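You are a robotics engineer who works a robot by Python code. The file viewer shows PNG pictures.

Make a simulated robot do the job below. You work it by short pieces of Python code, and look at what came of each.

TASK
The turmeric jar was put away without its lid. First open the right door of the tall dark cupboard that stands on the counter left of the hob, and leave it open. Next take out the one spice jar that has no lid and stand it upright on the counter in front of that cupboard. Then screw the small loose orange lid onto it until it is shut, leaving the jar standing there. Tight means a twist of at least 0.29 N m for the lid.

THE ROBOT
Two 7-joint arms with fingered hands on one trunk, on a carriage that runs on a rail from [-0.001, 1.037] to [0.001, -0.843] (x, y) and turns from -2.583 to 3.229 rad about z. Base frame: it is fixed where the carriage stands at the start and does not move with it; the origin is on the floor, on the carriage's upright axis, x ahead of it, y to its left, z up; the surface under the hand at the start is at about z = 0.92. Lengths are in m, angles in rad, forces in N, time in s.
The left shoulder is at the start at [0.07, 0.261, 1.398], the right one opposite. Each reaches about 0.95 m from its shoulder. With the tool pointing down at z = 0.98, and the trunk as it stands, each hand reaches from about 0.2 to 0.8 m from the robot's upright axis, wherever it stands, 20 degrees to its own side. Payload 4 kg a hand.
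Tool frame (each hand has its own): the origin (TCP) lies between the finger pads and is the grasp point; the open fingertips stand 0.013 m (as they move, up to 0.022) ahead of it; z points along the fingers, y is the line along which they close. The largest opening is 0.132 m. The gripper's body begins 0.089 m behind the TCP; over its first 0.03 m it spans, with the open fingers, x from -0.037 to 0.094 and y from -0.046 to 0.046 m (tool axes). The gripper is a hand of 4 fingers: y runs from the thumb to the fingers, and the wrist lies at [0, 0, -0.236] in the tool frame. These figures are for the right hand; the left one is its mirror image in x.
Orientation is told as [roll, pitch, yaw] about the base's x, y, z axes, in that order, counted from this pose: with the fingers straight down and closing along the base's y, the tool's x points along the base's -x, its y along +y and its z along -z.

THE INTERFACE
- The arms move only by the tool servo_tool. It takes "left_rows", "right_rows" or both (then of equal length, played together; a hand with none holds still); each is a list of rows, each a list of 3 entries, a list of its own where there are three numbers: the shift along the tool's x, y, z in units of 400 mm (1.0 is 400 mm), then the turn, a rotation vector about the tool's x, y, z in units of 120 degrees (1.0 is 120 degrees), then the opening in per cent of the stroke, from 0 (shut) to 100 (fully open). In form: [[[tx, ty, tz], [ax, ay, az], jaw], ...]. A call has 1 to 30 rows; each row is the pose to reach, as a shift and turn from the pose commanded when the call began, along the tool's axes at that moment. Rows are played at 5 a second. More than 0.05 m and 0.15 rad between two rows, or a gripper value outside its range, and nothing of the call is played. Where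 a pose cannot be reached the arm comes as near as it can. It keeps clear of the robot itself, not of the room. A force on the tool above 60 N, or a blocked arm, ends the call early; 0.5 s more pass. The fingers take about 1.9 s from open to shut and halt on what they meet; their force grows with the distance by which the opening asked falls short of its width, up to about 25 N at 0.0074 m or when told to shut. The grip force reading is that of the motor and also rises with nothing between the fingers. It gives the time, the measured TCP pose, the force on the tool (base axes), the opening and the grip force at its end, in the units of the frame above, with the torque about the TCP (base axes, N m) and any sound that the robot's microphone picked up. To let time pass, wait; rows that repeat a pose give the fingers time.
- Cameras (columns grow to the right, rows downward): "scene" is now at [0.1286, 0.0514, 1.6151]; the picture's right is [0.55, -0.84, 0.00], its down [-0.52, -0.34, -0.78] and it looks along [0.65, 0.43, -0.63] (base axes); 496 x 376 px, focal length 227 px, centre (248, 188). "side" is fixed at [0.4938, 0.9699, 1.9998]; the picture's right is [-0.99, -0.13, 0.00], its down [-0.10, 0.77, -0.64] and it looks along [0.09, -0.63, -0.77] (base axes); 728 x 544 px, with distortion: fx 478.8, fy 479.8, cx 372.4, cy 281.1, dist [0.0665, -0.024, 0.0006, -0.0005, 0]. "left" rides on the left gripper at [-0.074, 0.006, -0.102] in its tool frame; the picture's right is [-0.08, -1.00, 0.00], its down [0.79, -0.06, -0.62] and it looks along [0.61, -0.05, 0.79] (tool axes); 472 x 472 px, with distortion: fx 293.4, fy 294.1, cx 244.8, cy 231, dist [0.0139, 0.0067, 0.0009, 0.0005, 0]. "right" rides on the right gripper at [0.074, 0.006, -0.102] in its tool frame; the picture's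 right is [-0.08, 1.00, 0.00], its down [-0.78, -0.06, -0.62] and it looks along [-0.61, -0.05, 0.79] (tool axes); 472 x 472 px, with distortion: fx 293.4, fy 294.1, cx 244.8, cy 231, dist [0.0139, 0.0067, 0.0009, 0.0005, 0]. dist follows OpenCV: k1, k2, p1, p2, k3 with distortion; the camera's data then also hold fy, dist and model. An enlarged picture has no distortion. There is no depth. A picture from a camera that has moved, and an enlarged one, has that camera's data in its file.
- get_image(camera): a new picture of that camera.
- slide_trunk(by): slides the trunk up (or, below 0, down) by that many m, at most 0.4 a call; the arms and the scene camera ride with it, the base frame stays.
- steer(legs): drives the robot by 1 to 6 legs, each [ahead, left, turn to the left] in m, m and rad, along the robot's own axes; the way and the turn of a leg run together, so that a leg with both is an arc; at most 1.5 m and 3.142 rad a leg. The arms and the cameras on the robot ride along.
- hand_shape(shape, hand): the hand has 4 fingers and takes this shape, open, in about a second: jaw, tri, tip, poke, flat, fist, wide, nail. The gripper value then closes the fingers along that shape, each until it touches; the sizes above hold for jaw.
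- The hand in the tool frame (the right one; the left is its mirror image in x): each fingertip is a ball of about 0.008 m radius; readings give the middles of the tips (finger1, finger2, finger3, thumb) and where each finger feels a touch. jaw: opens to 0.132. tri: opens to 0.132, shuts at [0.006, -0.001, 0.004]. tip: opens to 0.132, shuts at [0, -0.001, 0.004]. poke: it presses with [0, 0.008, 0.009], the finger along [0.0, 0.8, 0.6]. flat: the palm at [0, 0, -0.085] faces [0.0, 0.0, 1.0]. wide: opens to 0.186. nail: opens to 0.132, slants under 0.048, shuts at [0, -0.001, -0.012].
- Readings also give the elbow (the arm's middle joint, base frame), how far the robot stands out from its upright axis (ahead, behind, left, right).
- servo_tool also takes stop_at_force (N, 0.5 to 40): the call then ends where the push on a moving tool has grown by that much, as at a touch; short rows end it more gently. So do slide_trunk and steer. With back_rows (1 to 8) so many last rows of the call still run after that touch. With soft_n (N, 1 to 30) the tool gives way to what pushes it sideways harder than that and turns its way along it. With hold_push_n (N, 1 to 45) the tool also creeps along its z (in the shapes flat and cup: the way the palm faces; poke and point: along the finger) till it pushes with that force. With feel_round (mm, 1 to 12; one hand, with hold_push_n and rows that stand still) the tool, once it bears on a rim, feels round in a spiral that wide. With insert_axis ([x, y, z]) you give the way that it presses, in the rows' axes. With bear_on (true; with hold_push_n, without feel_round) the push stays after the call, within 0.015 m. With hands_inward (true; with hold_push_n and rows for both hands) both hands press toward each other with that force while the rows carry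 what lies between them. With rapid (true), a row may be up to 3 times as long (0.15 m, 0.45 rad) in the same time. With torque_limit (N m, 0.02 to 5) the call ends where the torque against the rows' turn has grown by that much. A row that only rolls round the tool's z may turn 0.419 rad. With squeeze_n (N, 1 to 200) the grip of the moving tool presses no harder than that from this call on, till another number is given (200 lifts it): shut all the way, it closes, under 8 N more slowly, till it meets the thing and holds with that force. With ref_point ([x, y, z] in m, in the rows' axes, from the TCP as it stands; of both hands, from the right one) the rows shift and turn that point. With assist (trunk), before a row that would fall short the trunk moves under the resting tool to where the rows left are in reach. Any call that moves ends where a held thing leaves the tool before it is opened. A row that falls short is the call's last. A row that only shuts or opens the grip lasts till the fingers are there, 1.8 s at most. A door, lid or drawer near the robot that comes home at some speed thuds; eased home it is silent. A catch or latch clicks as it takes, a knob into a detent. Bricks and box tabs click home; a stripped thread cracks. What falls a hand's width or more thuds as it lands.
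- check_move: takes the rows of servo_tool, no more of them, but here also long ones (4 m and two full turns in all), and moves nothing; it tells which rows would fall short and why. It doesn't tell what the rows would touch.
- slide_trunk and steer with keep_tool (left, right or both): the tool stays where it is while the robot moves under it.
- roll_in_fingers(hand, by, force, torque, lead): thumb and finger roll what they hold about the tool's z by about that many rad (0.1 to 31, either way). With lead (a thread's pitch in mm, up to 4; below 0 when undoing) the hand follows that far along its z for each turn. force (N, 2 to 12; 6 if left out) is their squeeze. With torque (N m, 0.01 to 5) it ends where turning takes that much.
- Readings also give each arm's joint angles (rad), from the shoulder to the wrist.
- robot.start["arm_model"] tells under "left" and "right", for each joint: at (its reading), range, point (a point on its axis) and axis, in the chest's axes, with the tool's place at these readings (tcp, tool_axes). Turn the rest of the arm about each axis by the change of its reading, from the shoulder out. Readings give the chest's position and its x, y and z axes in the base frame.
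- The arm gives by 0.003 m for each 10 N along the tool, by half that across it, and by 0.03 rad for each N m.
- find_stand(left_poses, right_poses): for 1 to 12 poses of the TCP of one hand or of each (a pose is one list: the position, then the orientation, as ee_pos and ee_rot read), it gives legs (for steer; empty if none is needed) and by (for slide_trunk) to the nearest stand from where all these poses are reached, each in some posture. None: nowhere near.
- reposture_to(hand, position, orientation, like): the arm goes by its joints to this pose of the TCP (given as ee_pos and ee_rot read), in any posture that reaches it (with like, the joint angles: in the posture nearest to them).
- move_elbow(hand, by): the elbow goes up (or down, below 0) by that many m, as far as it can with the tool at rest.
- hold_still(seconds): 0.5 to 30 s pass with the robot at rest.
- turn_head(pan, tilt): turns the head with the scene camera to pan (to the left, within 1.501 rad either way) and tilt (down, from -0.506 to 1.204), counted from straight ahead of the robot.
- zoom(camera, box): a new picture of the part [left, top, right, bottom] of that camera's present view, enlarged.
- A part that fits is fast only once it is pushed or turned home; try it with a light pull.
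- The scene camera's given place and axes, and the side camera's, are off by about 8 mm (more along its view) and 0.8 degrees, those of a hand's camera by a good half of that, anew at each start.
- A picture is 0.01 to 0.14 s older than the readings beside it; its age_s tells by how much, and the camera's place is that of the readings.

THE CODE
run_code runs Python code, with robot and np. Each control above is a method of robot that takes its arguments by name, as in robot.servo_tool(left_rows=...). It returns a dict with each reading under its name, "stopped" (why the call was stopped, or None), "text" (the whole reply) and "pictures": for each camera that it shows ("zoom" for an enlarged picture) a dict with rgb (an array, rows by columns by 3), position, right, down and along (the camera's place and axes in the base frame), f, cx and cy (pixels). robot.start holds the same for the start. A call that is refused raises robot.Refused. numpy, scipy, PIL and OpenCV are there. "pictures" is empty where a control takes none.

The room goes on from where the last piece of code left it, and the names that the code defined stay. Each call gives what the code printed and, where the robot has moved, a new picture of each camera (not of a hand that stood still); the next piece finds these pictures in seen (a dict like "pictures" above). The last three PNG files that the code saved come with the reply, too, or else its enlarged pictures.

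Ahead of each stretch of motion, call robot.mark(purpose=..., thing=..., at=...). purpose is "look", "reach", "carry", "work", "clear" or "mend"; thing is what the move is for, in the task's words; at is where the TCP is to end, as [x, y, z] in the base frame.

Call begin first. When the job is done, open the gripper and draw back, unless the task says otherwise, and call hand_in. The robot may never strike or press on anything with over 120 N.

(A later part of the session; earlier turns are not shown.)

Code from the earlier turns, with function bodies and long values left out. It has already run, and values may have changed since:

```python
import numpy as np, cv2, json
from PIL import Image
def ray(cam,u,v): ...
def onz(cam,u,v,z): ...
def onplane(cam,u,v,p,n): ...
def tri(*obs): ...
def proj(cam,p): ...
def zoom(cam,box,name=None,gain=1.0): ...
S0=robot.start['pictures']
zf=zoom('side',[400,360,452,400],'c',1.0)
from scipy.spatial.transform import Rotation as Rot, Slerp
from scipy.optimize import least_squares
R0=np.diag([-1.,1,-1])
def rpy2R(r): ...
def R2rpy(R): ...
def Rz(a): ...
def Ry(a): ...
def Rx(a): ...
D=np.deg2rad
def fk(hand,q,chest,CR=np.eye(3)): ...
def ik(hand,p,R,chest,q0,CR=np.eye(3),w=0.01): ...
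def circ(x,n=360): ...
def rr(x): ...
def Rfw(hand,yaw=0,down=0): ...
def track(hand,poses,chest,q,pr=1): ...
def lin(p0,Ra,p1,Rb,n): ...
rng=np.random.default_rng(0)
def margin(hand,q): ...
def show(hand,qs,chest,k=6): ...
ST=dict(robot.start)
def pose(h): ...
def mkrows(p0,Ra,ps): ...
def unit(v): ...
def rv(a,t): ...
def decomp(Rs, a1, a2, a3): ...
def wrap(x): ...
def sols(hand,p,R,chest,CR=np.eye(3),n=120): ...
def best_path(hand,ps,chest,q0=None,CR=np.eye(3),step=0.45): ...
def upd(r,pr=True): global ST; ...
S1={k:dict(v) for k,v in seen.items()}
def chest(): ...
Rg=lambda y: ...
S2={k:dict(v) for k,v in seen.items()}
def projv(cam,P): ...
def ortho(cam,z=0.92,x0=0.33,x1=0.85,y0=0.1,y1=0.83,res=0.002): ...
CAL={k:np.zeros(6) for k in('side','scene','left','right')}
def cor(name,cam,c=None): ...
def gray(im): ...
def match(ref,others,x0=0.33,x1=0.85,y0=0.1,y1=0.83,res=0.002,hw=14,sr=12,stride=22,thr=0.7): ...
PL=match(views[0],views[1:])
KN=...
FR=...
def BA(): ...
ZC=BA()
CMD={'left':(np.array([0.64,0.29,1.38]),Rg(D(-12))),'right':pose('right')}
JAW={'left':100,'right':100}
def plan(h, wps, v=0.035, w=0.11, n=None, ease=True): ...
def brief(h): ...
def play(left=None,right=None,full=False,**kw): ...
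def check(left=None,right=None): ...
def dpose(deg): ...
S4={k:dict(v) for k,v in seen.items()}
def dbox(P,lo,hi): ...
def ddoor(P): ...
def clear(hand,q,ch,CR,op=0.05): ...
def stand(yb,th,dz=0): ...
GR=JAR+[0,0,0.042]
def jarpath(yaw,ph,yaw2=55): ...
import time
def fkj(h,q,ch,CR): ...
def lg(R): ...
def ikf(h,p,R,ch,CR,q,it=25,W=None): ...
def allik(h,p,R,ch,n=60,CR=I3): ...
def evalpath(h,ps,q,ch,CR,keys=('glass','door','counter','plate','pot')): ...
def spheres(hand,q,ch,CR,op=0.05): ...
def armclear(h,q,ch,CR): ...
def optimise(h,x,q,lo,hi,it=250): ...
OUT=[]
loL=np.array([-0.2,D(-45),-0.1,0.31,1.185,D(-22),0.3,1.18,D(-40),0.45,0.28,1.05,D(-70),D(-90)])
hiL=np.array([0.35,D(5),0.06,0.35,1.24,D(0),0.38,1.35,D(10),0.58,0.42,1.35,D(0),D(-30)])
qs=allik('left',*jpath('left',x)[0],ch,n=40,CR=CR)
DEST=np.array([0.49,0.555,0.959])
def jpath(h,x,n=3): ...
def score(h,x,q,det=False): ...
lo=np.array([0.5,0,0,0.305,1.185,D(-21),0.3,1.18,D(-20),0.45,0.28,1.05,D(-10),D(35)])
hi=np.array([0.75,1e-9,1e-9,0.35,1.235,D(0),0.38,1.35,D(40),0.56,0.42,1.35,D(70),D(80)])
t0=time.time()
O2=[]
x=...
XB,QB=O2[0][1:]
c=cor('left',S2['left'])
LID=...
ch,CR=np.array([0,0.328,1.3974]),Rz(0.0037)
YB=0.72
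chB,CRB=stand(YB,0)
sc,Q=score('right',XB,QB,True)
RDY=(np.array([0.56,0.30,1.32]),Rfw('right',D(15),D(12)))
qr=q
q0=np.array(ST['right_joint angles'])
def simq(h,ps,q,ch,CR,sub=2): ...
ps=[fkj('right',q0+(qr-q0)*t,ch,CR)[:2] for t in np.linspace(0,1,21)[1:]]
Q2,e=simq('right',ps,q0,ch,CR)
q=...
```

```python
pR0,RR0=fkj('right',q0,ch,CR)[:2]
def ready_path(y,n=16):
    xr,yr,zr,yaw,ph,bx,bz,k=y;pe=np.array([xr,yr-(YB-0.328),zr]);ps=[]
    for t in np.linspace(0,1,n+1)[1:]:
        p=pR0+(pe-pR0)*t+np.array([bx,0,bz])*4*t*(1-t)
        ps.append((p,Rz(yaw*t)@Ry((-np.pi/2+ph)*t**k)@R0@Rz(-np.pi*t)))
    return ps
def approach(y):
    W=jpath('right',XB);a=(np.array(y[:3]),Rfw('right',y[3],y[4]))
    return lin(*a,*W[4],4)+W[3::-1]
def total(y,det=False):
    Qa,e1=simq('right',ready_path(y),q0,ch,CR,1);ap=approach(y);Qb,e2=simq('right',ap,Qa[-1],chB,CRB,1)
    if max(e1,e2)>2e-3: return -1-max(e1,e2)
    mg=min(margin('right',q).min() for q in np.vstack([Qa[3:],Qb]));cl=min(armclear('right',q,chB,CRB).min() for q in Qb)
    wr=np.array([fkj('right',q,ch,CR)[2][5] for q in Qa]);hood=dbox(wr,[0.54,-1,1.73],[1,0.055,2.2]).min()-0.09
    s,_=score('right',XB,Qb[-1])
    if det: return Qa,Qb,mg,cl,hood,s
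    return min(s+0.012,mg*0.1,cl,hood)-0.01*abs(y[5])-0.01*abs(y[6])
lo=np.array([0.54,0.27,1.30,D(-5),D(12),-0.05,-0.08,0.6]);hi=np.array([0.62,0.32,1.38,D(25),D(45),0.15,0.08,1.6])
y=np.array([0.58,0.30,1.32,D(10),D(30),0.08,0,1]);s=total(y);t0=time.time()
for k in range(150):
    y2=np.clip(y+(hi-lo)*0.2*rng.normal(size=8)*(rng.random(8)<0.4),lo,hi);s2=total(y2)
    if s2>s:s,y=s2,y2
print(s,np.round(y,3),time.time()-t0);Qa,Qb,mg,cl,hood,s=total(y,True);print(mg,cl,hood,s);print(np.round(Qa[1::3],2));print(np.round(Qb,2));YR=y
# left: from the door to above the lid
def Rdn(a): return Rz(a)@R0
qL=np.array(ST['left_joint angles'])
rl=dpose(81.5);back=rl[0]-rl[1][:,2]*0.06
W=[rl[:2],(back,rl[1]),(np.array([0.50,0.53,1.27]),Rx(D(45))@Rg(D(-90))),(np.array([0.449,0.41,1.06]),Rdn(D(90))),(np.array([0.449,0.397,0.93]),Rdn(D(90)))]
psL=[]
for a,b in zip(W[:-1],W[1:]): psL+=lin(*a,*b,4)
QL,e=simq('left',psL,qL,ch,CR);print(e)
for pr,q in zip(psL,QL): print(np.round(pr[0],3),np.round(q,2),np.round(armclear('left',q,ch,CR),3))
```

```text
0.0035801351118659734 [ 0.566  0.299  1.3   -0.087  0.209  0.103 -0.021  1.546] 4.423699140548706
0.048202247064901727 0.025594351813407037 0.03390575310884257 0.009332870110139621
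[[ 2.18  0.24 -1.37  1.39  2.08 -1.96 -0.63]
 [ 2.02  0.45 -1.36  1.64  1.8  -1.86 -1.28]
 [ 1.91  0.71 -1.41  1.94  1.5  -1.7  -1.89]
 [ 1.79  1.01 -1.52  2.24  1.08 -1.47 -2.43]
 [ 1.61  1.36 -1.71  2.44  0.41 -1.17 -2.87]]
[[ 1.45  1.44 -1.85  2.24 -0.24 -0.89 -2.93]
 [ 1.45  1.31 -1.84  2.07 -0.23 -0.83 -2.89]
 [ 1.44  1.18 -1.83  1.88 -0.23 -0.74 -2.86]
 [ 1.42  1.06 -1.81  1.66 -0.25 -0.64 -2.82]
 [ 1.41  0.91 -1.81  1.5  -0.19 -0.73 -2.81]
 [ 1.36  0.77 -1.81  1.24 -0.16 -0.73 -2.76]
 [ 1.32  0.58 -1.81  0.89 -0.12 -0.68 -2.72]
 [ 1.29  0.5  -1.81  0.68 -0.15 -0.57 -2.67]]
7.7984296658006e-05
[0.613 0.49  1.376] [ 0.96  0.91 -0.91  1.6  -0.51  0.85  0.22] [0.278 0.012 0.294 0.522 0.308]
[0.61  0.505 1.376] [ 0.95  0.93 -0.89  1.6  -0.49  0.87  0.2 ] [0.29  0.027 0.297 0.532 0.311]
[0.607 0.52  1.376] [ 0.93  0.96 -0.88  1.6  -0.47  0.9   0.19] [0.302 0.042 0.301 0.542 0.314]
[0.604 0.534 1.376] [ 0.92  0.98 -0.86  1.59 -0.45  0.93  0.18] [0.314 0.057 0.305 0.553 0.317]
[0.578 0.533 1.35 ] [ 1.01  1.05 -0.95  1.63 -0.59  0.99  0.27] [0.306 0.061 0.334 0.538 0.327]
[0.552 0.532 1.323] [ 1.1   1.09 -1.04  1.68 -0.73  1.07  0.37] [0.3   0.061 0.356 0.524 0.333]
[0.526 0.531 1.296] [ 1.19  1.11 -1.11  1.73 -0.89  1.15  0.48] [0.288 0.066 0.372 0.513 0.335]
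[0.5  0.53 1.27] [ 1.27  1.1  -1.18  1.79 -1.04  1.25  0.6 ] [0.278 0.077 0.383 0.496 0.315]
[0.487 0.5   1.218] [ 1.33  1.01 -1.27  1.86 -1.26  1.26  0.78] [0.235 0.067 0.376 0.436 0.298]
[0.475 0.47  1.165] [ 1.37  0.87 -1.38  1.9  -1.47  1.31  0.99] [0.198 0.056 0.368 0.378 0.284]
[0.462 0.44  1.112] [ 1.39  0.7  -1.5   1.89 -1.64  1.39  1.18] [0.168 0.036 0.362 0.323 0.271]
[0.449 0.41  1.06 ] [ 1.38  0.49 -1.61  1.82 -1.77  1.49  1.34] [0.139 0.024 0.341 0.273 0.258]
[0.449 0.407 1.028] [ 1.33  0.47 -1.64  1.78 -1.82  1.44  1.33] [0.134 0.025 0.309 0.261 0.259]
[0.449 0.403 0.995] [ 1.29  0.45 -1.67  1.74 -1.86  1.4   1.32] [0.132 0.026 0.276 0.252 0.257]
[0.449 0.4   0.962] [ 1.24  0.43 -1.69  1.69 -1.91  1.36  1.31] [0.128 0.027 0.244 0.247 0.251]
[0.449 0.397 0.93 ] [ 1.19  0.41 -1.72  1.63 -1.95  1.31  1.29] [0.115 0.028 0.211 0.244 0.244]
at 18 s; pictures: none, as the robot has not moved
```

```python
def ready_path(y,n=20):
    xr,yr,zr,yaw,ph,b1,b2,b3,k=y
    a=(np.array([xr,yr,zr]),Rfw('right',yaw,ph));W=jpath('right',XB);q=Qref[4]
    for p,R in lin(*W[4],*a,4): q,e=ikf('right',p,R,chB,CRB,q)
    bump=np.array([b1,0,b2,b3,0,0,0])
    ps=[fkj('right',q0+(q-q0)*np.array([t,t,t,t,t**k,t,t])+bump*4*t*(1-t),ch,CR)[:2] for t in np.linspace(0,1,n+1)[1:]]
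    return ps
Qref=score('right',XB,QB,True)[1]
def total(y,det=False):
    pa=ready_path(y);Qa,e1=simq('right',pa,q0,ch,CR,1);ap=approach(y);Qb,e2=simq('right',ap,Qa[-1],chB,CRB,1)
    if max(e1,e2)>2e-3: return -1-max(e1,e2)
    mg=min(margin('right',q).min() for q in np.vstack([Qa[3:],Qb]));cl=min(armclear('right',q,chB,CRB).min() for q in Qb)
    wr=np.array([fkj('right',q,ch,CR)[2][5] for q in Qa]);hood=dbox(wr,[0.54,-1,1.73],[1,0.055,2.2]).min()-0.09
    s,_=score('right',XB,Qb[-1]);L=np.linalg.norm(np.diff([p for p,R in pa],axis=0),axis=1).sum()
    if det: return Qa,Qb,mg,cl,hood,s,L
    return min(s+0.012,mg*0.1,cl,hood)-0.01*L
lo=np.array([0.56,0.27,1.30,D(-5),D(12),-0.3,-0.4,-0.1,0.6]);hi=np.array([0.63,0.32,1.38,D(25),D(40),0.3,0.3,0.5,1.6])
y=np.array([0.60,0.30,1.32,D(10),D(28),0,0,0.2,1]);s=total(y);t0=time.time()
for k in range(300):
    y2=np.clip(y+(hi-lo)*0.2*rng.normal(size=9)*(rng.random(9)<0.4),lo,hi);s2=total(y2)
    if s2>s:s,y=s2,y2
print(s,np.round(y,3),time.time()-t0);Qa,Qb,mg,cl,hood,s,L=total(y,True);print(mg,cl,hood,s,L);YR=y
for pr,q in list(zip(ready_path(y),Qa))[1::2]: print(np.round(pr[0],3),np.round(q,2),np.round(fkj('right',q,ch,CR)[2][[3,5]],2).ravel())
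print(np.round(Qb,2))
```

```text
0.019099843189355252 [ 0.63   0.309  1.3    0.393  0.209 -0.296  0.114 -0.053  0.811] 10.870572328567505
0.36362041099959397 0.02819412675972824 0.038682613581666025 0.016230958334073967 0.9094283570372984
[0.635 0.288 1.51 ] [ 2.12  0.26 -1.45  1.31  1.92 -1.67 -0.45] [0.38 0.   1.59 0.58 0.24 1.74]
[0.744 0.214 1.437] [ 1.95  0.43 -1.51  1.37  1.67 -1.37 -0.65] [ 0.4  -0.06  1.53  0.65  0.15  1.64]
[0.813 0.114 1.365] [ 1.81  0.61 -1.6   1.44  1.4  -1.09 -0.78] [ 0.39 -0.12  1.47  0.67  0.06  1.55]
[0.842 0.003 1.311] [ 1.71  0.78 -1.71  1.51  1.05 -0.86 -0.85] [ 0.36 -0.17  1.43  0.66 -0.02  1.46]
[ 0.835 -0.096  1.286] [ 1.62  0.95 -1.8   1.55  0.6  -0.71 -0.88] [ 0.31 -0.22  1.4   0.63 -0.08  1.4 ]
[ 0.808 -0.163  1.289] [ 1.56  1.1  -1.83  1.58  0.14 -0.61 -0.96] [ 0.27 -0.25  1.39  0.58 -0.13  1.36]
[ 0.771 -0.186  1.309] [ 1.53  1.23 -1.85  1.61 -0.3  -0.53 -1.11] [ 0.22 -0.27  1.38  0.54 -0.16  1.34]
[ 0.73  -0.17   1.326] [ 1.56  1.35 -1.86  1.67 -0.7  -0.4  -1.32] [ 0.18 -0.29  1.39  0.49 -0.17  1.34]
[ 0.685 -0.127  1.325] [ 1.59  1.45 -1.83  1.74 -1.12 -0.2  -1.5 ] [ 0.15 -0.3   1.39  0.45 -0.18  1.34]
[ 0.632 -0.081  1.3  ] [ 0.44  1.51 -0.68  1.9  -0.8   0.02 -2.47] [ 0.11 -0.3   1.37  0.42 -0.17  1.35]
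[[ 1.61  1.42 -1.95  1.88 -0.63 -0.21 -2.57]
 [ 1.65  1.3  -2.04  1.83 -0.49 -0.38 -2.63]
 [ 1.65  1.17 -2.07  1.75 -0.39 -0.53 -2.64]
 [ 1.63  1.03 -2.09  1.65 -0.3  -0.64 -2.63]
 [ 1.59  0.89 -2.09  1.49 -0.21 -0.73 -2.61]
 [ 1.52  0.75 -2.09  1.25 -0.14 -0.74 -2.57]
 [ 1.44  0.57 -2.09  0.91 -0.04 -0.69 -2.55]
 [ 1.39  0.49 -2.09  0.71 -0.06 -0.58 -2.51]]
at 18 s; pictures: none, as the robot has not moved
```

```python
def ready_path(y,n=20):
    xr,yr,zr,yaw,ph,bx,bz,k,k2,by=y;pe=np.array([xr,yr-(YB-0.328),zr]);ps=[]
    for t in np.linspace(0,1,n+1)[1:]:
        p=pR0+(pe-pR0)*t+np.array([bx,0,bz])*4*t*(1-t)
        ps.append((p,Rz(yaw*t+by*4*t*(1-t))@Ry((-np.pi/2+ph)*t**k)@R0@Rz(-np.pi*t**k2)))
    return ps
def total(y,det=False):
    pa=ready_path(y);Qa,e1=simq('right',pa,q0,ch,CR,1);ap=approach(y);Qb,e2=simq('right',ap,Qa[-1],chB,CRB,1)
    if max(e1,e2)>2e-3: return -1-max(e1,e2)
    QQ=np.vstack([Qa[3:],Qb]);mg=min(margin('right',q).min() for q in QQ);cl=min(armclear('right',q,chB,CRB).min() for q in Qb)
    wr=np.array([fkj('right',q,ch,CR)[2][5] for q in Qa]);hood=dbox(wr,[0.54,-1,1.73],[1,0.055,2.2]).min()-0.09
    s,_=score('right',XB,Qb[-1]);L=np.linalg.norm(np.diff([pR0]+[p for p,R in pa],axis=0),axis=1).sum();jump=np.abs(np.diff(QQ,axis=0)).max()
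    if det: return Qa,Qb,mg,cl,hood,s,L
    return min(s+0.012,mg*0.12,cl,hood)-0.04*(L-0.5)-0.03*max(0,jump-0.33)
lo=np.array([0.58,0.27,1.30,D(-10),D(12),-0.05,-0.1,0.6,0.9,-0.6]);hi=np.array([0.66,0.32,1.38,D(20),D(40),0.15,0.1,1.6,1.2,0.6])
best=None
for tr in range(2):
    y=np.array([0.62,0.30,1.32,D(0),D(28),0.08,0,1,1,0.3*(2*tr-1)]);s=total(y)
    for k in range(300):
        y2=np.clip(y+(hi-lo)*0.2*rng.normal(size=10)*(rng.random(10)<0.4),lo,hi);s2=total(y2)
        if s2>s:s,y=s2,y2
    print(s,np.round(y,3))
    if best is None or s>best[0]:best=(s,y)
y=YR=best[1];Qa,Qb,mg,cl,hood,s,L=total(y,True);print(mg,cl,hood,s,L)
for pr,q in list(zip(ready_path(y),Qa))[1::2]: print(np.round(pr[0],3),np.round(q,2),np.round(fkj('right',q,ch,CR)[2][[3,5]],2).ravel())
print(np.round(Qb,2))
```

```text
0.025398066537854362 [ 0.66   0.32   1.3    0.306  0.209  0.091 -0.066  0.643  1.122 -0.108]
0.019361679324387954 [ 0.66   0.315  1.3    0.13   0.209  0.038 -0.071  1.353  1.034 -0.578]
0.2387811512963891 0.028126774585797834 0.10959566952833244 0.016300725814503834 0.5607115622072
[0.535 0.291 1.517] [ 2.25  0.3  -1.45  1.67  1.95 -1.76 -0.37] [ 0.35 -0.01  1.63  0.46  0.29  1.74]
[0.578 0.251 1.472] [ 2.16  0.44 -1.51  1.88  1.69 -1.65 -0.63] [ 0.36 -0.06  1.59  0.47  0.25  1.68]
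[0.614 0.211 1.432] [ 2.08  0.57 -1.59  2.03  1.44 -1.54 -0.92] [ 0.36 -0.11  1.56  0.47  0.21  1.62]
[0.642 0.17  1.397] [ 2.01  0.7  -1.69  2.12  1.19 -1.42 -1.24] [ 0.35 -0.15  1.52  0.48  0.17  1.57]
[0.664 0.13  1.368] [ 1.96  0.82 -1.8   2.18  0.95 -1.28 -1.56] [ 0.33 -0.18  1.5   0.48  0.12  1.52]
[0.677 0.09  1.344] [ 1.92  0.95 -1.91  2.2   0.71 -1.12 -1.88] [ 0.3  -0.22  1.47  0.48  0.07  1.48]
[0.684 0.049 1.325] [ 1.89  1.07 -2.01  2.2   0.48 -0.94 -2.2 ] [ 0.27 -0.25  1.45  0.48  0.02  1.44]
[0.683 0.009 1.311] [ 1.86  1.2  -2.09  2.16  0.25 -0.73 -2.48] [ 0.23 -0.27  1.43  0.47 -0.03  1.4 ]
[ 0.675 -0.032  1.303] [ 1.83  1.33 -2.13  2.08 -0.02 -0.5  -2.71] [ 0.19 -0.29  1.41  0.46 -0.08  1.37]
[ 0.66  -0.072  1.3  ] [ 1.7   1.45 -2.02  1.94 -0.51 -0.22 -2.68] [ 0.15 -0.3   1.39  0.44 -0.14  1.35]
[[ 1.69  1.34 -2.05  1.89 -0.46 -0.35 -2.68]
 [ 1.67  1.24 -2.07  1.82 -0.41 -0.46 -2.67]
 [ 1.65  1.14 -2.08  1.74 -0.36 -0.56 -2.65]
 [ 1.62  1.03 -2.08  1.65 -0.3  -0.64 -2.63]
 [ 1.59  0.89 -2.09  1.49 -0.21 -0.73 -2.62]
 [ 1.52  0.75 -2.08  1.25 -0.14 -0.74 -2.58]
 [ 1.44  0.57 -2.09  0.91 -0.05 -0.69 -2.55]
 [ 1.39  0.49 -2.09  0.71 -0.06 -0.58 -2.51]]
at 18 s; pictures: none, as the robot has not moved
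```

```python
robot.mark(purpose='clear',thing='right door of the tall dark cupboard',at=list(map(float,back)))
ps=[dpose(83.2),dpose(81.6)]+[(rl[0],rl[1],j) for j in (8,18,28,38,45)]+[(rl[0]-rl[1][:,2]*d,rl[1],50) for d in (0.008,0.022,0.042,0.06)]
r=play(left=ps)
```

```text
left p [0.6029 0.533  1.3759] z [ 0.197 -0.98   0.002] F [-0.2, 0.5, -0.1] T [-0.01, 0.0, -0.02] open 0.0649 ff 0.0 q [0.908, 0.99, -0.852, 1.6, -0.45, 0.922, 0.18]
t 22.6 stopped None {"left joints allow a turn about the tool's z of": [3.665, -3.665]}
at 23 s; pictures: scene, right, left, side
```

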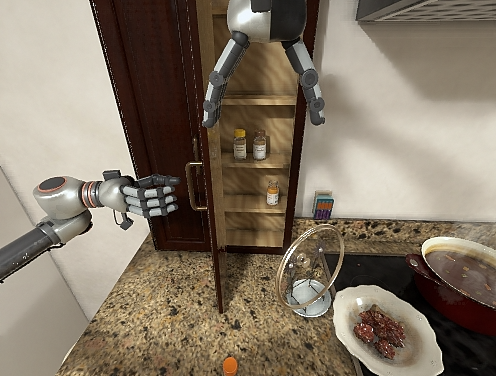

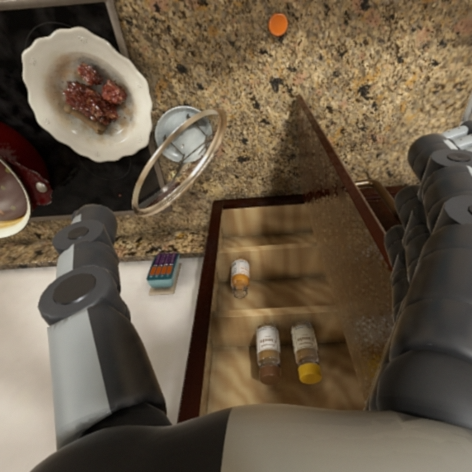

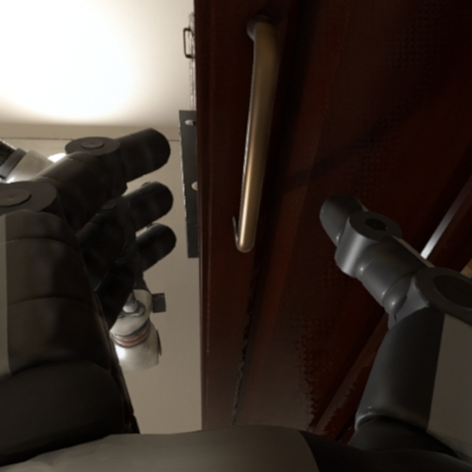

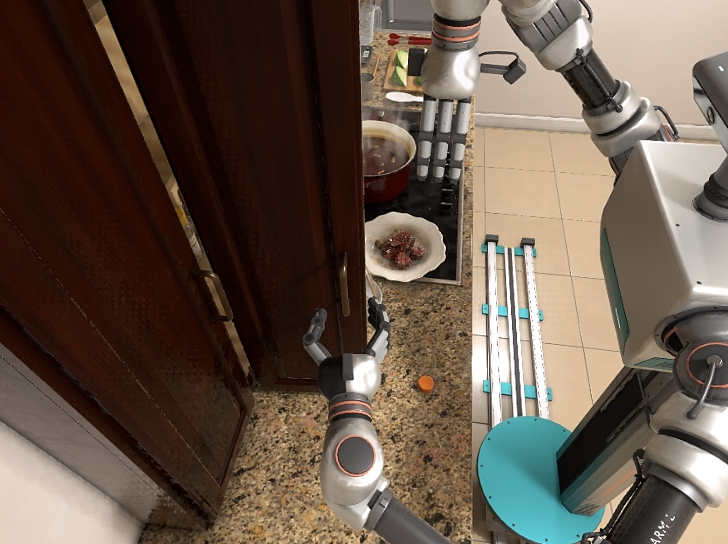

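```python
S5={k:dict(v) for k,v in seen.items()}
z5a=zoom('scene',[245,168,300,222]);z5b=zoom('right',[202,237,282,317]);z5c=zoom('right',[250,0,310,60]);z5d=zoom('scene',[205,342,255,376])
Image.fromarray(np.hstack([cv2.resize(z5a['rgb'],(496,376)),z5b['rgb'][:376]])).save('a.png')
CMD['right']=pose('right')
pr=ready_path(YR,200);ts=np.linspace(0,1,27)[1:];ts=0.7*ts+0.3*(3*ts**2-2*ts**3)
psR=[(*pr[max(0,int(round(t*200))-1)],100-52*t) for t in ts]
JAW['left']=100
psL=plan('left',[(np.array([0.50,0.535,1.27]),Rx(D(45))@Rg(D(-90)),80),(np.array([0.446,0.42,1.08]),Rdn(D(90)),55),(np.array([0.4485,0.3975,0.995]),Rdn(D(90)),48)],n=26)
def steps(h,ps):
    a=[CMD[h]]+[p[:2] for p in ps]
    return max(np.linalg.norm(b[0]-c[0]) for b,c in zip(a[:-1],a[1:])),max(np.linalg.norm(lg(b[1]@c[1].T)) for b,c in zip(a[:-1],a[1:]))
print(steps('left',psL),steps('right',psR))
QL,e=simq('left',psL,np.array(ST['left_joint angles']),ch,CR);print(e,np.min([armclear('left',q,ch,CR) for q in QL],0))
check(left=psL,right=psR)
```

```text
(np.float64(0.028095609978609524), np.float64(0.08802439907965458)) (np.float64(0.02992386399574683), np.float64(0.16996536464680834))
9.603651739560345e-05 [0.1274 0.0248 0.2764 0.2458 0.2537]
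every row is in reach
at 23 s; pictures: scene, side, a.png
```

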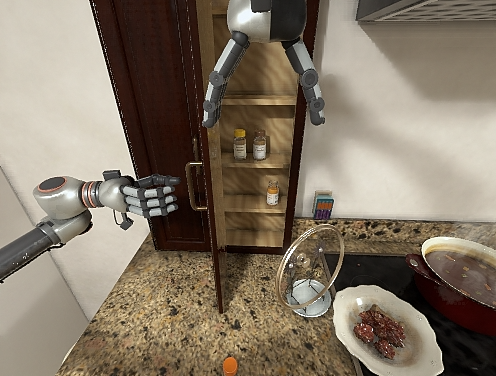

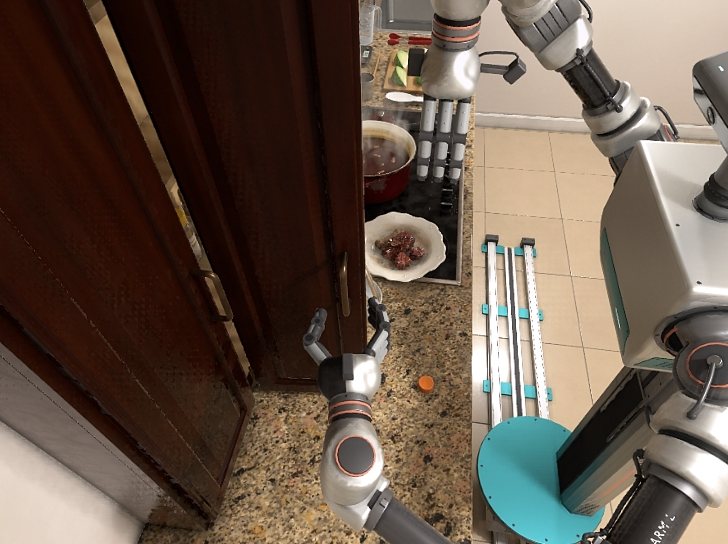

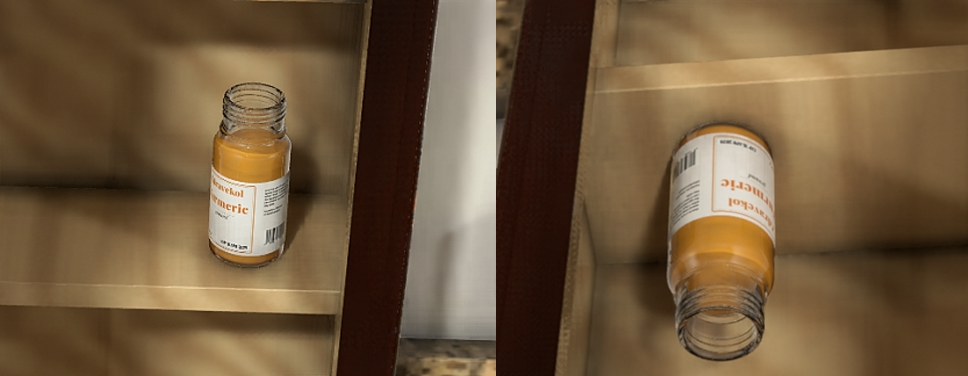

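```python
pr=ready_path(YR,600);ts=np.linspace(0,1,31)[1:];ts=0.8*ts+0.2*(3*ts**2-2*ts**3)
psR=[(*pr[max(0,int(round(t*600))-1)],100-52*t) for t in ts]
psL=plan('left',[(np.array([0.50,0.535,1.27]),Rx(D(45))@Rg(D(-90)),80),(np.array([0.446,0.42,1.08]),Rdn(D(90)),55),(np.array([0.4485,0.3975,0.995]),Rdn(D(90)),48)],n=30)
print(steps('left',psL),steps('right',psR));assert steps('right',psR)[1]<0.149
robot.mark(purpose='reach',thing='small loose orange lid',at=[0.4485,0.3975,0.93])
upd(robot.hand_shape(shape='tip',hand='left'),False);print(ST['left_fingertips'],ST['left_opening'])
r=play(left=psL,right=psR);print(ST['left_fingertips'])
```

```text
(np.float64(0.02429194756152221), np.float64(0.07630847074412424)) (np.float64(0.024829059968212587), np.float64(0.14259350349075736))
[[-0.023, 0.0941, -0.0048], [-0.0005, 0.074, 0.006], [0.0232, 0.0958, -0.0072], [0.0001, -0.073, 0.0051]] 0.1321
left p [0.4498 0.3977 0.9946] z [-0.001 -0.002 -1.   ] F [0.0, -0.6, -0.4] T [-0.01, 0.02, -0.01] open 0.0625 ff 0.0 q [1.255, 0.449, -1.63, 1.737, -1.883, 1.429, 1.321]
right p [ 0.6604 -0.0733  1.3007] z [ 0.933  0.288 -0.214] F [1.0, 0.2, -0.3] T [-0.01, 0.0, -0.02] open 0.063 ff 0.1 q [1.784, 1.433, -2.1, 1.936, -0.511, -0.216, -2.667]
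t 30.1 stopped None {"left joints allow a turn about the tool's z of": [4.363, -1.745], "right joints allow a turn about the tool's z of": [6.283, -0.873]}
[[-0.0231, 0.0971, -0.0069], [-0.0004, 0.0398, 0.0048], [0.0228, 0.1024, -0.0116], [-0.0003, -0.0409, 0.003]]
at 30 s; pictures: scene, right, left, side
```

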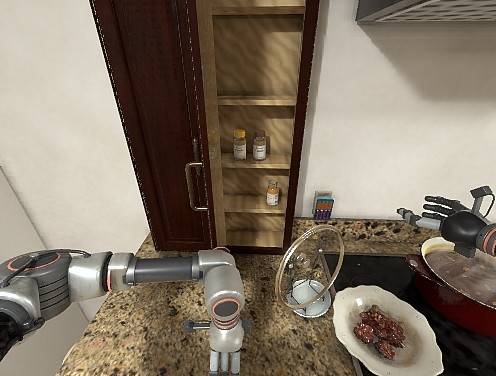

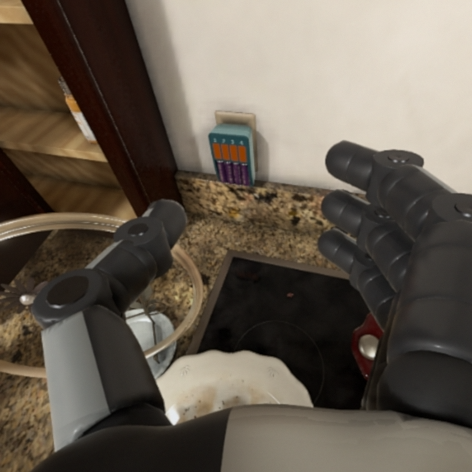

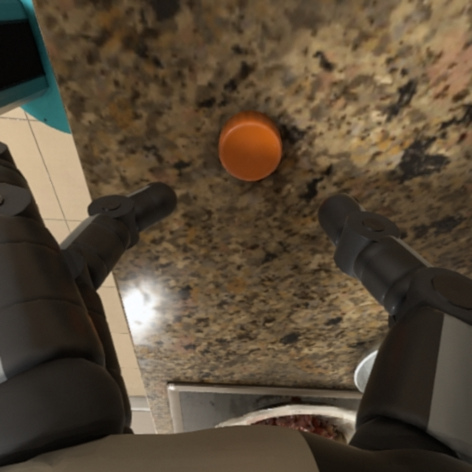

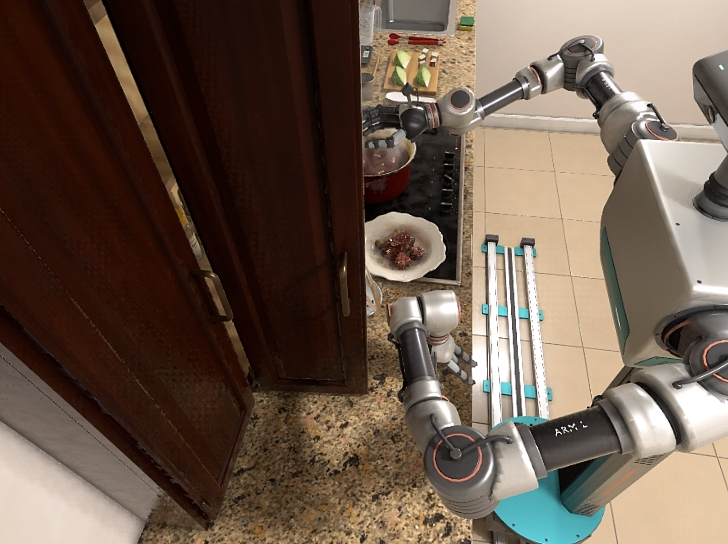

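```python
S6={k:dict(v) for k,v in seen.items()};ST6=dict(ST)
z6a=zoom('left',[120,90,380,260],'a',1.6);z6b=zoom('right',[110,120,400,300],'b',1.6)
for h,z in(('left',z6a),('right',z6b)):
    p,R=pose(h);c=cor(h,z);im=np.array(Image.open('a.png' if h=='left' else 'b.png'));im=cv2.resize(im,None,fx=2,fy=2,interpolation=cv2.INTER_CUBIC)
    for t in ST[h+'_fingertips']:
        P=p+R@t;uv=proj(c,P);rad=0.008*c['f']/((P-c['position'])@c['along']);print(h,uv,rad)
        cv2.circle(im,tuple(np.int32(uv*2)),int(rad*2),(0,255,0),1)
    Image.fromarray(im).save('a.png' if h=='left' else 'b.png')
```

```text
left [-273.2456  172.9639] 44.162439423280574
left [ 73.1639 270.5387] 34.897842963503074
left [-212.9285  376.4309] 35.334455400107686
left [420.4469 299.7484] 34.27036598959318
right [382.4492 172.3473] 30.25734121685412
right [369.8271 245.1177] 27.252908641123085
right [361.4797 302.9847] 24.909232140627015
right [ 96.3723 266.4465] 26.75525498438608
at 30 s; pictures: a.png, b.png
```

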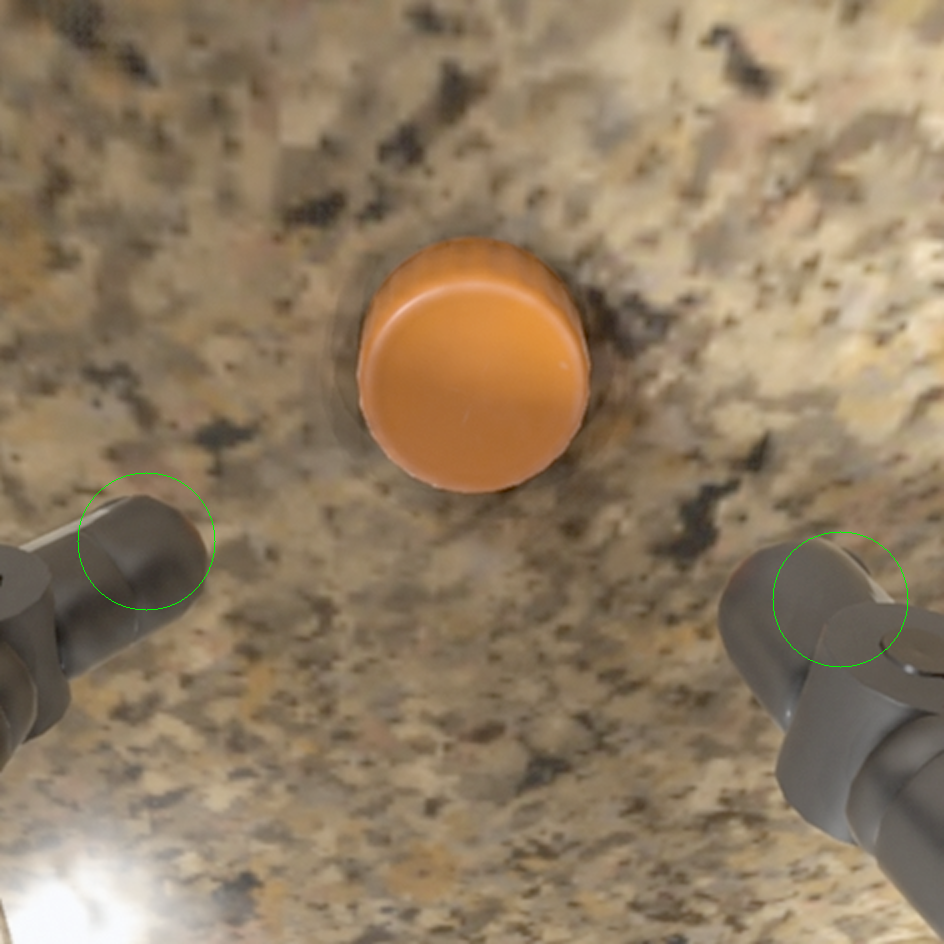

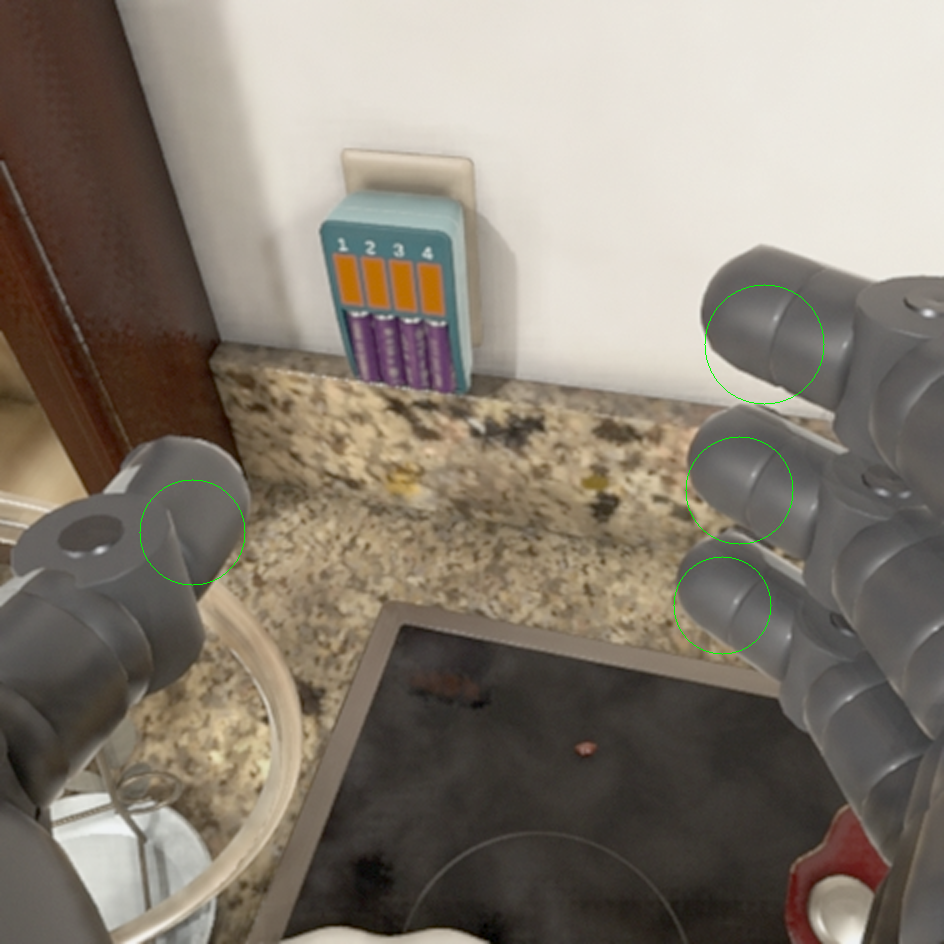

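```python
pl,Rl=pose('left');pr_,Rr=pose('right');TL=[pl+Rl@t for t in ST['left_fingertips']];TR=[pr_+Rr@t for t in ST['right_fingertips']]
KN+=[('left',z6a,(70,279),TL[1],2.5),('left',z6a,(394,305),TL[3],2.5)]
KN+=[('right',z6b,uv,P,2.5) for uv,P in zip([(381,156),(371,232.5),(362.5,292.5),(95.5,247.5)],TR)]
L6=dict(S6['left']);L6b=dict(L6);L6b['rgb']=cv2.GaussianBlur(L6['rgb'],(0,0),1.2)
PL6=match(('left',L6b),[('side',S0['side']),('right',S1['right'])],x0=0.31,x1=0.68,y0=0.14,y1=0.56,hw=10,sr=8,stride=10,thr=0.75);print(len(PL6))
PL=PL[::2]+PL6[::2]
def BA():
    names=list(CAL);sig={'side':(D(.5),.005),'scene':(D(.5),.005),'left':(D(.3),.003),'right':(D(.3),.003)}
    key=lambda n,c:(n,)+tuple(np.round(c['position'],4))+tuple(np.round(c['along'],3))
    cams={}
    for ob in PL+FR:
        for n,c,uv in ob: cams[key(n,c)]=(n,c)
    for n,c,*_ in KN: cams[key(n,c)]=(n,c)
    ks=list(cams);idx={k:i for i,k in enumerate(ks)}
    A=np.array([np.array([cams[k][1]['right'],cams[k][1]['down'],cams[k][1]['along']]).T for k in ks]);O=np.array([cams[k][1]['position'] for k in ks]);ni=np.array([names.index(k[0]) for k in ks])
    loc=lambda n,c,uv:np.array([c['right'],c['down'],c['along']])@ray(c,*uv)[1]
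    def flat(L): 
        return np.array([idx[key(n,c)] for ob in L for n,c,uv in ob]),np.array([loc(n,c,uv) for ob in L for n,c,uv in ob]),np.array([j for j,ob in enumerate(L) for _ in ob])
    pi,pd,pj=flat(PL);fi,fd,fj=flat(FR);cnt=np.bincount(pj)
    ki=np.array([idx[key(n,c)] for n,c,*_ in KN]);kd=np.array([loc(n,c,uv) for n,c,uv,*_ in KN]);kP=np.array([k[3] for k in KN]);kw=np.array([k[1]['f']/k[4] for k in KN])
    mov=np.array([k[0]!='side' for k in ks])
    def res(x):
        C=x[:24].reshape(4,6);zc=x[24];E=x[25:].reshape(-1,6);c=C[ni];e=E*mov[:,None]
        B=A@Rot.from_rotvec(c[:,:3]+e[:,:3]).as_matrix();o=O+np.einsum('nij,nj->ni',A,c[:,3:]+e[:,3:]);oK=O+np.einsum('nij,nj->ni',A,c[:,3:]);BK=A@Rot.from_rotvec(c[:,:3]).as_matrix()
        d=np.einsum('nij,nj->ni',B[pi],pd);P=o[pi]+d*((zc-o[pi,2])/d[:,2])[:,None]
        m=np.stack([np.bincount(pj,P[:,k])/cnt for k in(0,1)],1);r=[((P[:,:2]-m[pj])/0.0012).ravel()]
        d=np.einsum('nij,nj->ni',BK[ki],kd);v=kP-oK[ki];v/=np.linalg.norm(v,axis=1)[:,None];r.append((np.cross(d,v)*kw[:,None]).ravel())
        d=np.einsum('nij,nj->ni',B[fi],fd);M=np.eye(3)-d[:,:,None]*d[:,None,:];b=np.einsum('nij,nj->ni',M,o[fi])
        for j in range(len(FR)):
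            s=fj==j;X=np.linalg.solve(M[s].sum(0),b[s].sum(0));r.append((np.cross(X-o[fi][s],d[s])/0.0015).ravel())
        for i,n in enumerate(names): r+= [C[i,:3]/sig[n][0],C[i,3:]/sig[n][1]]
        r+=[(E[:,:3]/0.0015).ravel(),(E[:,3:]/0.001).ravel(),[(zc-0.92)/0.005]]
        return np.concatenate(r)
    s=least_squares(res,np.r_[np.concatenate([CAL[n] for n in names]),ZC,np.zeros(6*len(ks))],loss='soft_l1',x_scale=0.01)
    for i,n in enumerate(names): CAL[n]=s.x[6*i:6*i+6];print(n,np.rad2deg(CAL[n][:3]),CAL[n][3:]*1000)
    print('zc',s.x[24],'rms',np.sqrt(np.mean(s.fun**2)));return s.x[24]
ZC=BA()
for ob in FR: print(tri(*[(cor(n,c),*uv) for n,c,uv in ob]))
# lid as a cylinder, from its outline
def outline(cam,thr=None):
    hsv=cv2.cvtColor(cv2.GaussianBlur(cam['rgb'],(0,0),1),cv2.COLOR_RGB2HSV);m=((hsv[...,0]<16)&(hsv[...,1]>(thr or 150))).astype(np.uint8)
    m=cv2.morphologyEx(m,cv2.MORPH_OPEN,np.ones((7,7),np.uint8));n,l,st,_=cv2.connectedComponentsWithStats(m);k=1+st[1:,4].argmax()
    return cv2.convexHull(np.argwhere(l==k)[:,::-1].astype(np.int32))[:,0].astype(float)
def cyl_support(c,x,dirs,ax=None):
    t=np.linspace(0,2*np.pi,90);ring=np.c_[np.cos(t),np.sin(t),0*t]*x[3]
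    P=np.vstack([ring+x[:3],ring+x[:3]-[0,0,x[4]]]);return (projv(c,P)@dirs.T).max(0)
dirs=np.array([[np.cos(a),np.sin(a)] for a in np.linspace(0,2*np.pi,24,endpoint=False)])
ol=[(cor('left',z6a),outline(z6a)),(cor('side',zf),outline(zf))]
s=least_squares(lambda x:np.r_[(cyl_support(ol[0][0],x,dirs)-(ol[0][1]@dirs.T).max(0)),(cyl_support(ol[1][0],x,dirs)-(ol[1][1]@dirs.T).max(0))*0.1,(x[2]-x[4]-ZC)*5000],[0.449,0.397,0.935,0.019,0.019],x_scale=0.001,loss='soft_l1');print('lid',s.x,np.abs(s.fun).max())
print('top centre',onz(cor('left',z6a),237,192,s.x[2]),onz(cor('side',zf),364,303,s.x[2]))
```

```text
68
side [ 0.0821 -0.3351 -0.048 ] [-3.9929 -1.8283 -1.7705]
scene [-0.3101 -0.23   -0.195 ] [-1.9975 -3.4355  1.8842]
left [-0.2098 -0.1082 -0.4407] [ 2.7998  1.729  -2.6451]
right [0.3492 0.0756 0.1246] [-4.0613  3.6614 -8.2751]
zc 0.9164300547276896 rms 0.3024751224506074
(array([0.8482, 0.4773, 1.0278]), [0.0010080768075770466, 0.000631733528952166, 0.0009621065920959005, 0.002289540935660687])
(array([0.8122, 0.2473, 1.4318]), [0.0015976830724246825, 0.0029883490855630935, 0.0030341120131490967, 0.001929928048100109, 0.0016430904075781312])
(array([0.8162, 0.2463, 1.318 ]), [0.002421024499487691, 0.002783408627459771, 0.0018227698754621792, 0.0019571226162166033, 0.0046231762940765345])
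lid [0.4537 0.3937 0.9175 0.0241 0.001 ] 15.024844811992352
top centre [0.4517 0.3923 0.9175] [0.4483 0.3894 0.9175]
at 30 s; pictures: none, as the robot has not moved
```

```python
d4=np.array([[1,0],[-1,0],[0,1],[0,-1.]])
cL=cor('left',z6a);cS=cor('side',zf)
s=least_squares(lambda x:np.r_[cyl_support(cL,x,d4)-np.array([591,-358,493,-237])/2,(cyl_support(cS,x,d4)-np.array([470,-251,448,-213]))*0.15,(x[2]-x[4]-ZC)*2000],[0.449,0.397,0.935,0.019,0.019],x_scale=0.001);print('lid',s.x,np.round(s.fun,1))
LIDx=s.x
print(onz(cL,237,192,s.x[2]),onz(cS,364,303,s.x[2]),pose('left')[0],CMD['left'][0])
A=cor('scene',z5a);B=cor('right',z5b)
print('mouth',tri((A,254,96),(B,224,333)),'base front',tri((A,246,268),(B,222,123)),'shelf corner',tri((A,338,292),(B,97,94)))
```

```text
lid [0.4509 0.3985 0.9343 0.0189 0.0179] [-0.5  0.3 -0.1  0.3 -1.7  1.5 -0.6  0.7  0.1]
[0.4509 0.3995 0.9343] [0.449  0.3984 0.9343] [0.4498 0.3977 0.9946] [0.4485 0.3975 0.995 ]
mouth (array([0.9299, 0.2777, 1.2328]), [0.0011463719312461674, 0.0011463719312463064]) base front (array([0.914 , 0.2773, 1.1302]), [0.0010582457001592667, 0.001058245700159178]) shelf corner (array([0.8935, 0.2263, 1.1295]), [0.0005897465317255843, 0.0005897465317254777])
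at 30 s; pictures: none, as the robot has not moved
```

```python
robot.mark(purpose='reach',thing='small loose orange lid',at=[0.4505,0.399,0.932])
g=np.array([0.4495,0.3988,0.9325])
r=play(left=plan('left',[(g,Rdn(D(90)),40)],n=6))
print(ST['left_fingertips'],ST.get('left_touch'))
z7a=zoom('left',[120,110,380,300],'a',1.6)
```

```text
left p [0.4498 0.3981 0.9318] z [-0.001  0.    -1.   ] F [-0.1, -0.7, 0.2] T [0.0, -0.03, -0.01] open 0.0522 ff 0.1 q [1.164, 0.429, -1.67, 1.641, -1.965, 1.339, 1.276]
t 31.7 stopped None {"left joints allow a turn about the tool's z of": [4.363, -2.443]}
[[-0.0229, 0.0975, -0.0082], [0.0001, 0.0348, 0.0058], [0.0228, 0.1024, -0.0116], [0.0002, -0.0359, 0.0035]] [[-0.0231, 0.0022, -0.0126], None, [0.0233, 0.0032, -0.0131], [0.0006, -0.0029, -0.0068]]
at 32 s; pictures: scene, left, side, a.png
```

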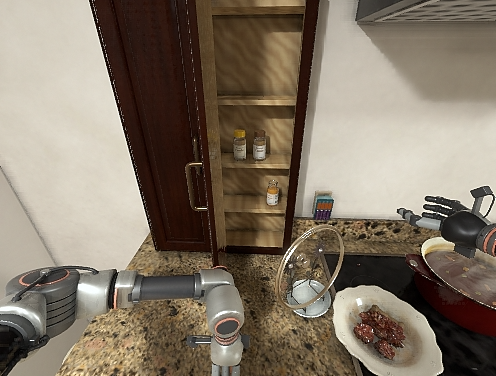

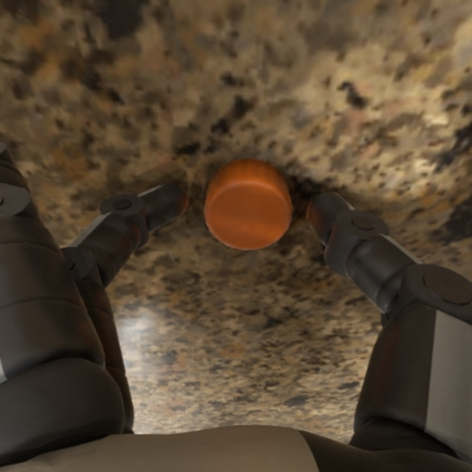

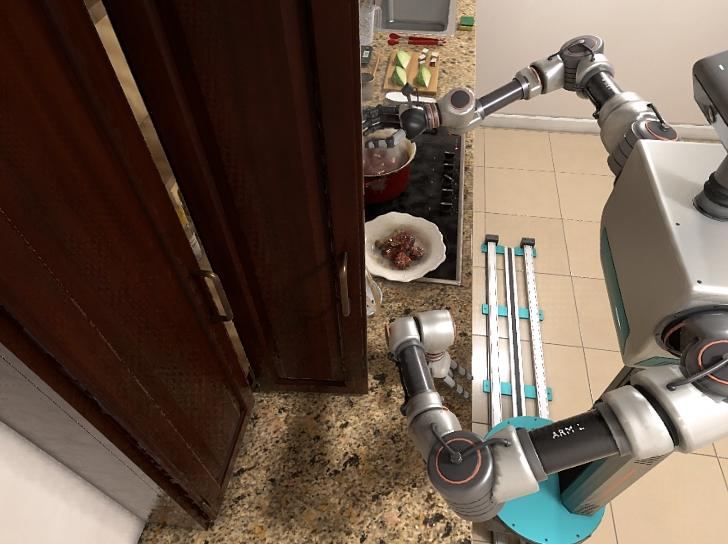

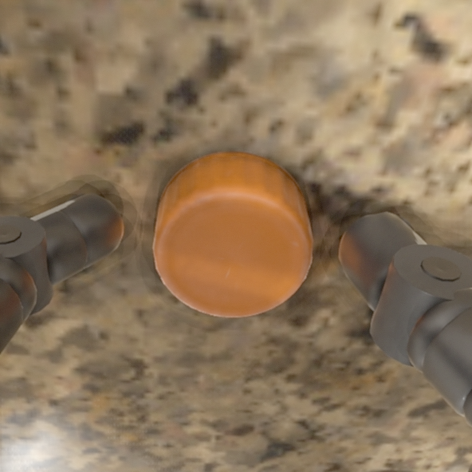

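```python
cL2=cor('left',z7a)
s=least_squares(lambda x:np.r_[cyl_support(cL,x,d4)-np.array([591,-358,493,-237])/2,cyl_support(cL2,x,d4)-np.array([313,-152.5,317,-151])],LIDx,x_scale=0.001);print('lid',s.x,np.round(s.fun,1))
p,R=pose('left');print('in tool',R.T@(s.x[:3]-p))
if abs((R.T@(s.x[:3]-p))[0])<0.0015:
    ST.pop('left_touch',None)
    r=play(left=[(*CMD['left'],0)],squeeze_n=12);print(ST['left_fingertips'])
    z7b=zoom('left',[120,110,380,300],'a',1.6)
```

```text
lid [0.4523 0.396  0.9284 0.0197 0.0183] [ 3.1 -2.4  0.5  0.3 -2.3  1.7 -0.3 -0.2]
in tool [ 0.0021 -0.0025  0.0034]
at 32 s; pictures: none, as the robot has not moved
```

```python
s=least_squares(lambda x:cyl_support(cS,np.r_[x[:2],0.934,x[2:]],d4)-np.array([470,-251,448,-213]),[0.45,0.398,0.019,0.018],x_scale=0.001);print('side',s.x);rl_,hl_=s.x[2:]
for c,o in((cL,np.array([591,-358,493,-237])/2),(cL2,np.array([313,-152.5,317,-151]))):
    s=least_squares(lambda x:cyl_support(c,np.r_[x[:3],rl_,x[3]],d4)-o,[0.45,0.398,0.934,0.018],x_scale=0.001);print(s.x,np.round(s.fun,1),R.T@(s.x[:3]-p))
# counter height under the hand, from texture in the two near views
for z in (0.908,0.912,0.916,0.92,0.924):
    kw=dict(z=z,x0=0.39,x1=0.52,y0=0.425,y1=0.48,res=0.0005)
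    a=gray(ortho(cor('left',S6['left']),**kw));b=gray(ortho(cor('left',seen['left']),**kw));s=cv2.matchTemplate(a,b[15:-15,15:-15],cv2.TM_CCOEFF_NORMED);print(z,s.max(),(np.array(np.unravel_index(s.argmax(),s.shape))-15)*0.5)
```

```text
side [0.449  0.3992 0.0191 0.0167]
[0.4511 0.3981 0.9332 0.0175] [ 0. -0.  0.  0.] [ 0.     -0.0013 -0.0014]
[0.4525 0.3989 0.9324 0.0176] [ 0.  0.  0. -0.] [-0.0008 -0.0027 -0.0006]
0.908 0.66954046 [-2. -1.]
0.912 0.7291999 [-2. -1.]
0.916 0.790384 [-1.5 -1.5]
0.92 0.8047181 [-1.5 -2. ]
0.924 0.79286975 [-1. -2.]
at 32 s; pictures: none, as the robot has not moved
```

```python
ST.pop('left_touch',None)
r=play(left=[(*CMD['left'],0)],squeeze_n=12);print(ST['left_fingertips'])
z7b=zoom('left',[120,110,380,300],'a',1.6)
if 0.03<ST['left_opening']<0.042:
    robot.mark(purpose='carry',thing='small loose orange lid',at=[0.43,0.42,1.09])
    r=play(left=plan('left',[(g+[0,0,0.03],Rdn(D(90)),0),(np.array([0.43,0.42,1.09]),Rdn(D(90)),0)],v=0.025));print(ST['left_fingertips'])
    z7c=zoom('left',[120,110,380,300],'b',1.6)
```

```text
left p [0.4498 0.398  0.9321] z [-0.001 -0.002 -1.   ] F [-0.4, 0.4, -0.2] T [0.0, 0.01, -0.03] open 0.0341 ff 11.9 q [1.164, 0.431, -1.67, 1.641, -1.965, 1.339, 1.278]
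t 33.4 stopped None {'left_mean force': [0.12, -0.06, 0.16], 'left_touch': [None, [0.0001, 0.0178, 0.0046], None, [-0.0003, -0.0199, 0.0033]], 'right_mean force': [-0.03, -0.14, -0.06], "left joints allow a turn about the tool's z of": [4.363, -2.443]}
[[-0.0233, 0.0901, -0.0029], [0.0003, 0.0231, 0.0052], [0.0231, 0.0899, -0.0025], [-0.0001, -0.0268, 0.003]]
left p [0.4297 0.421  1.0913] z [-0.    -0.002 -1.   ] F [0.6, 0.6, 0.2] T [0.0, -0.03, -0.02] open 0.0341 ff 11.9 q [1.382, 0.541, -1.545, 1.918, -1.747, 1.557, 1.377]
t 35.6 stopped None {'left_touch': [None, [-0.0007, 0.0181, 0.0053], None, [0.0002, -0.0212, 0.0029]], "left joints allow a turn about the tool's z of": [4.363, -1.571]}
[[-0.0237, 0.0772, 0.0044], [0.0003, 0.0231, 0.0052], [0.0224, 0.0789, 0.0038], [-0.0001, -0.0268, 0.003]]
at 36 s; pictures: scene, left, side, a.png, b.png
```

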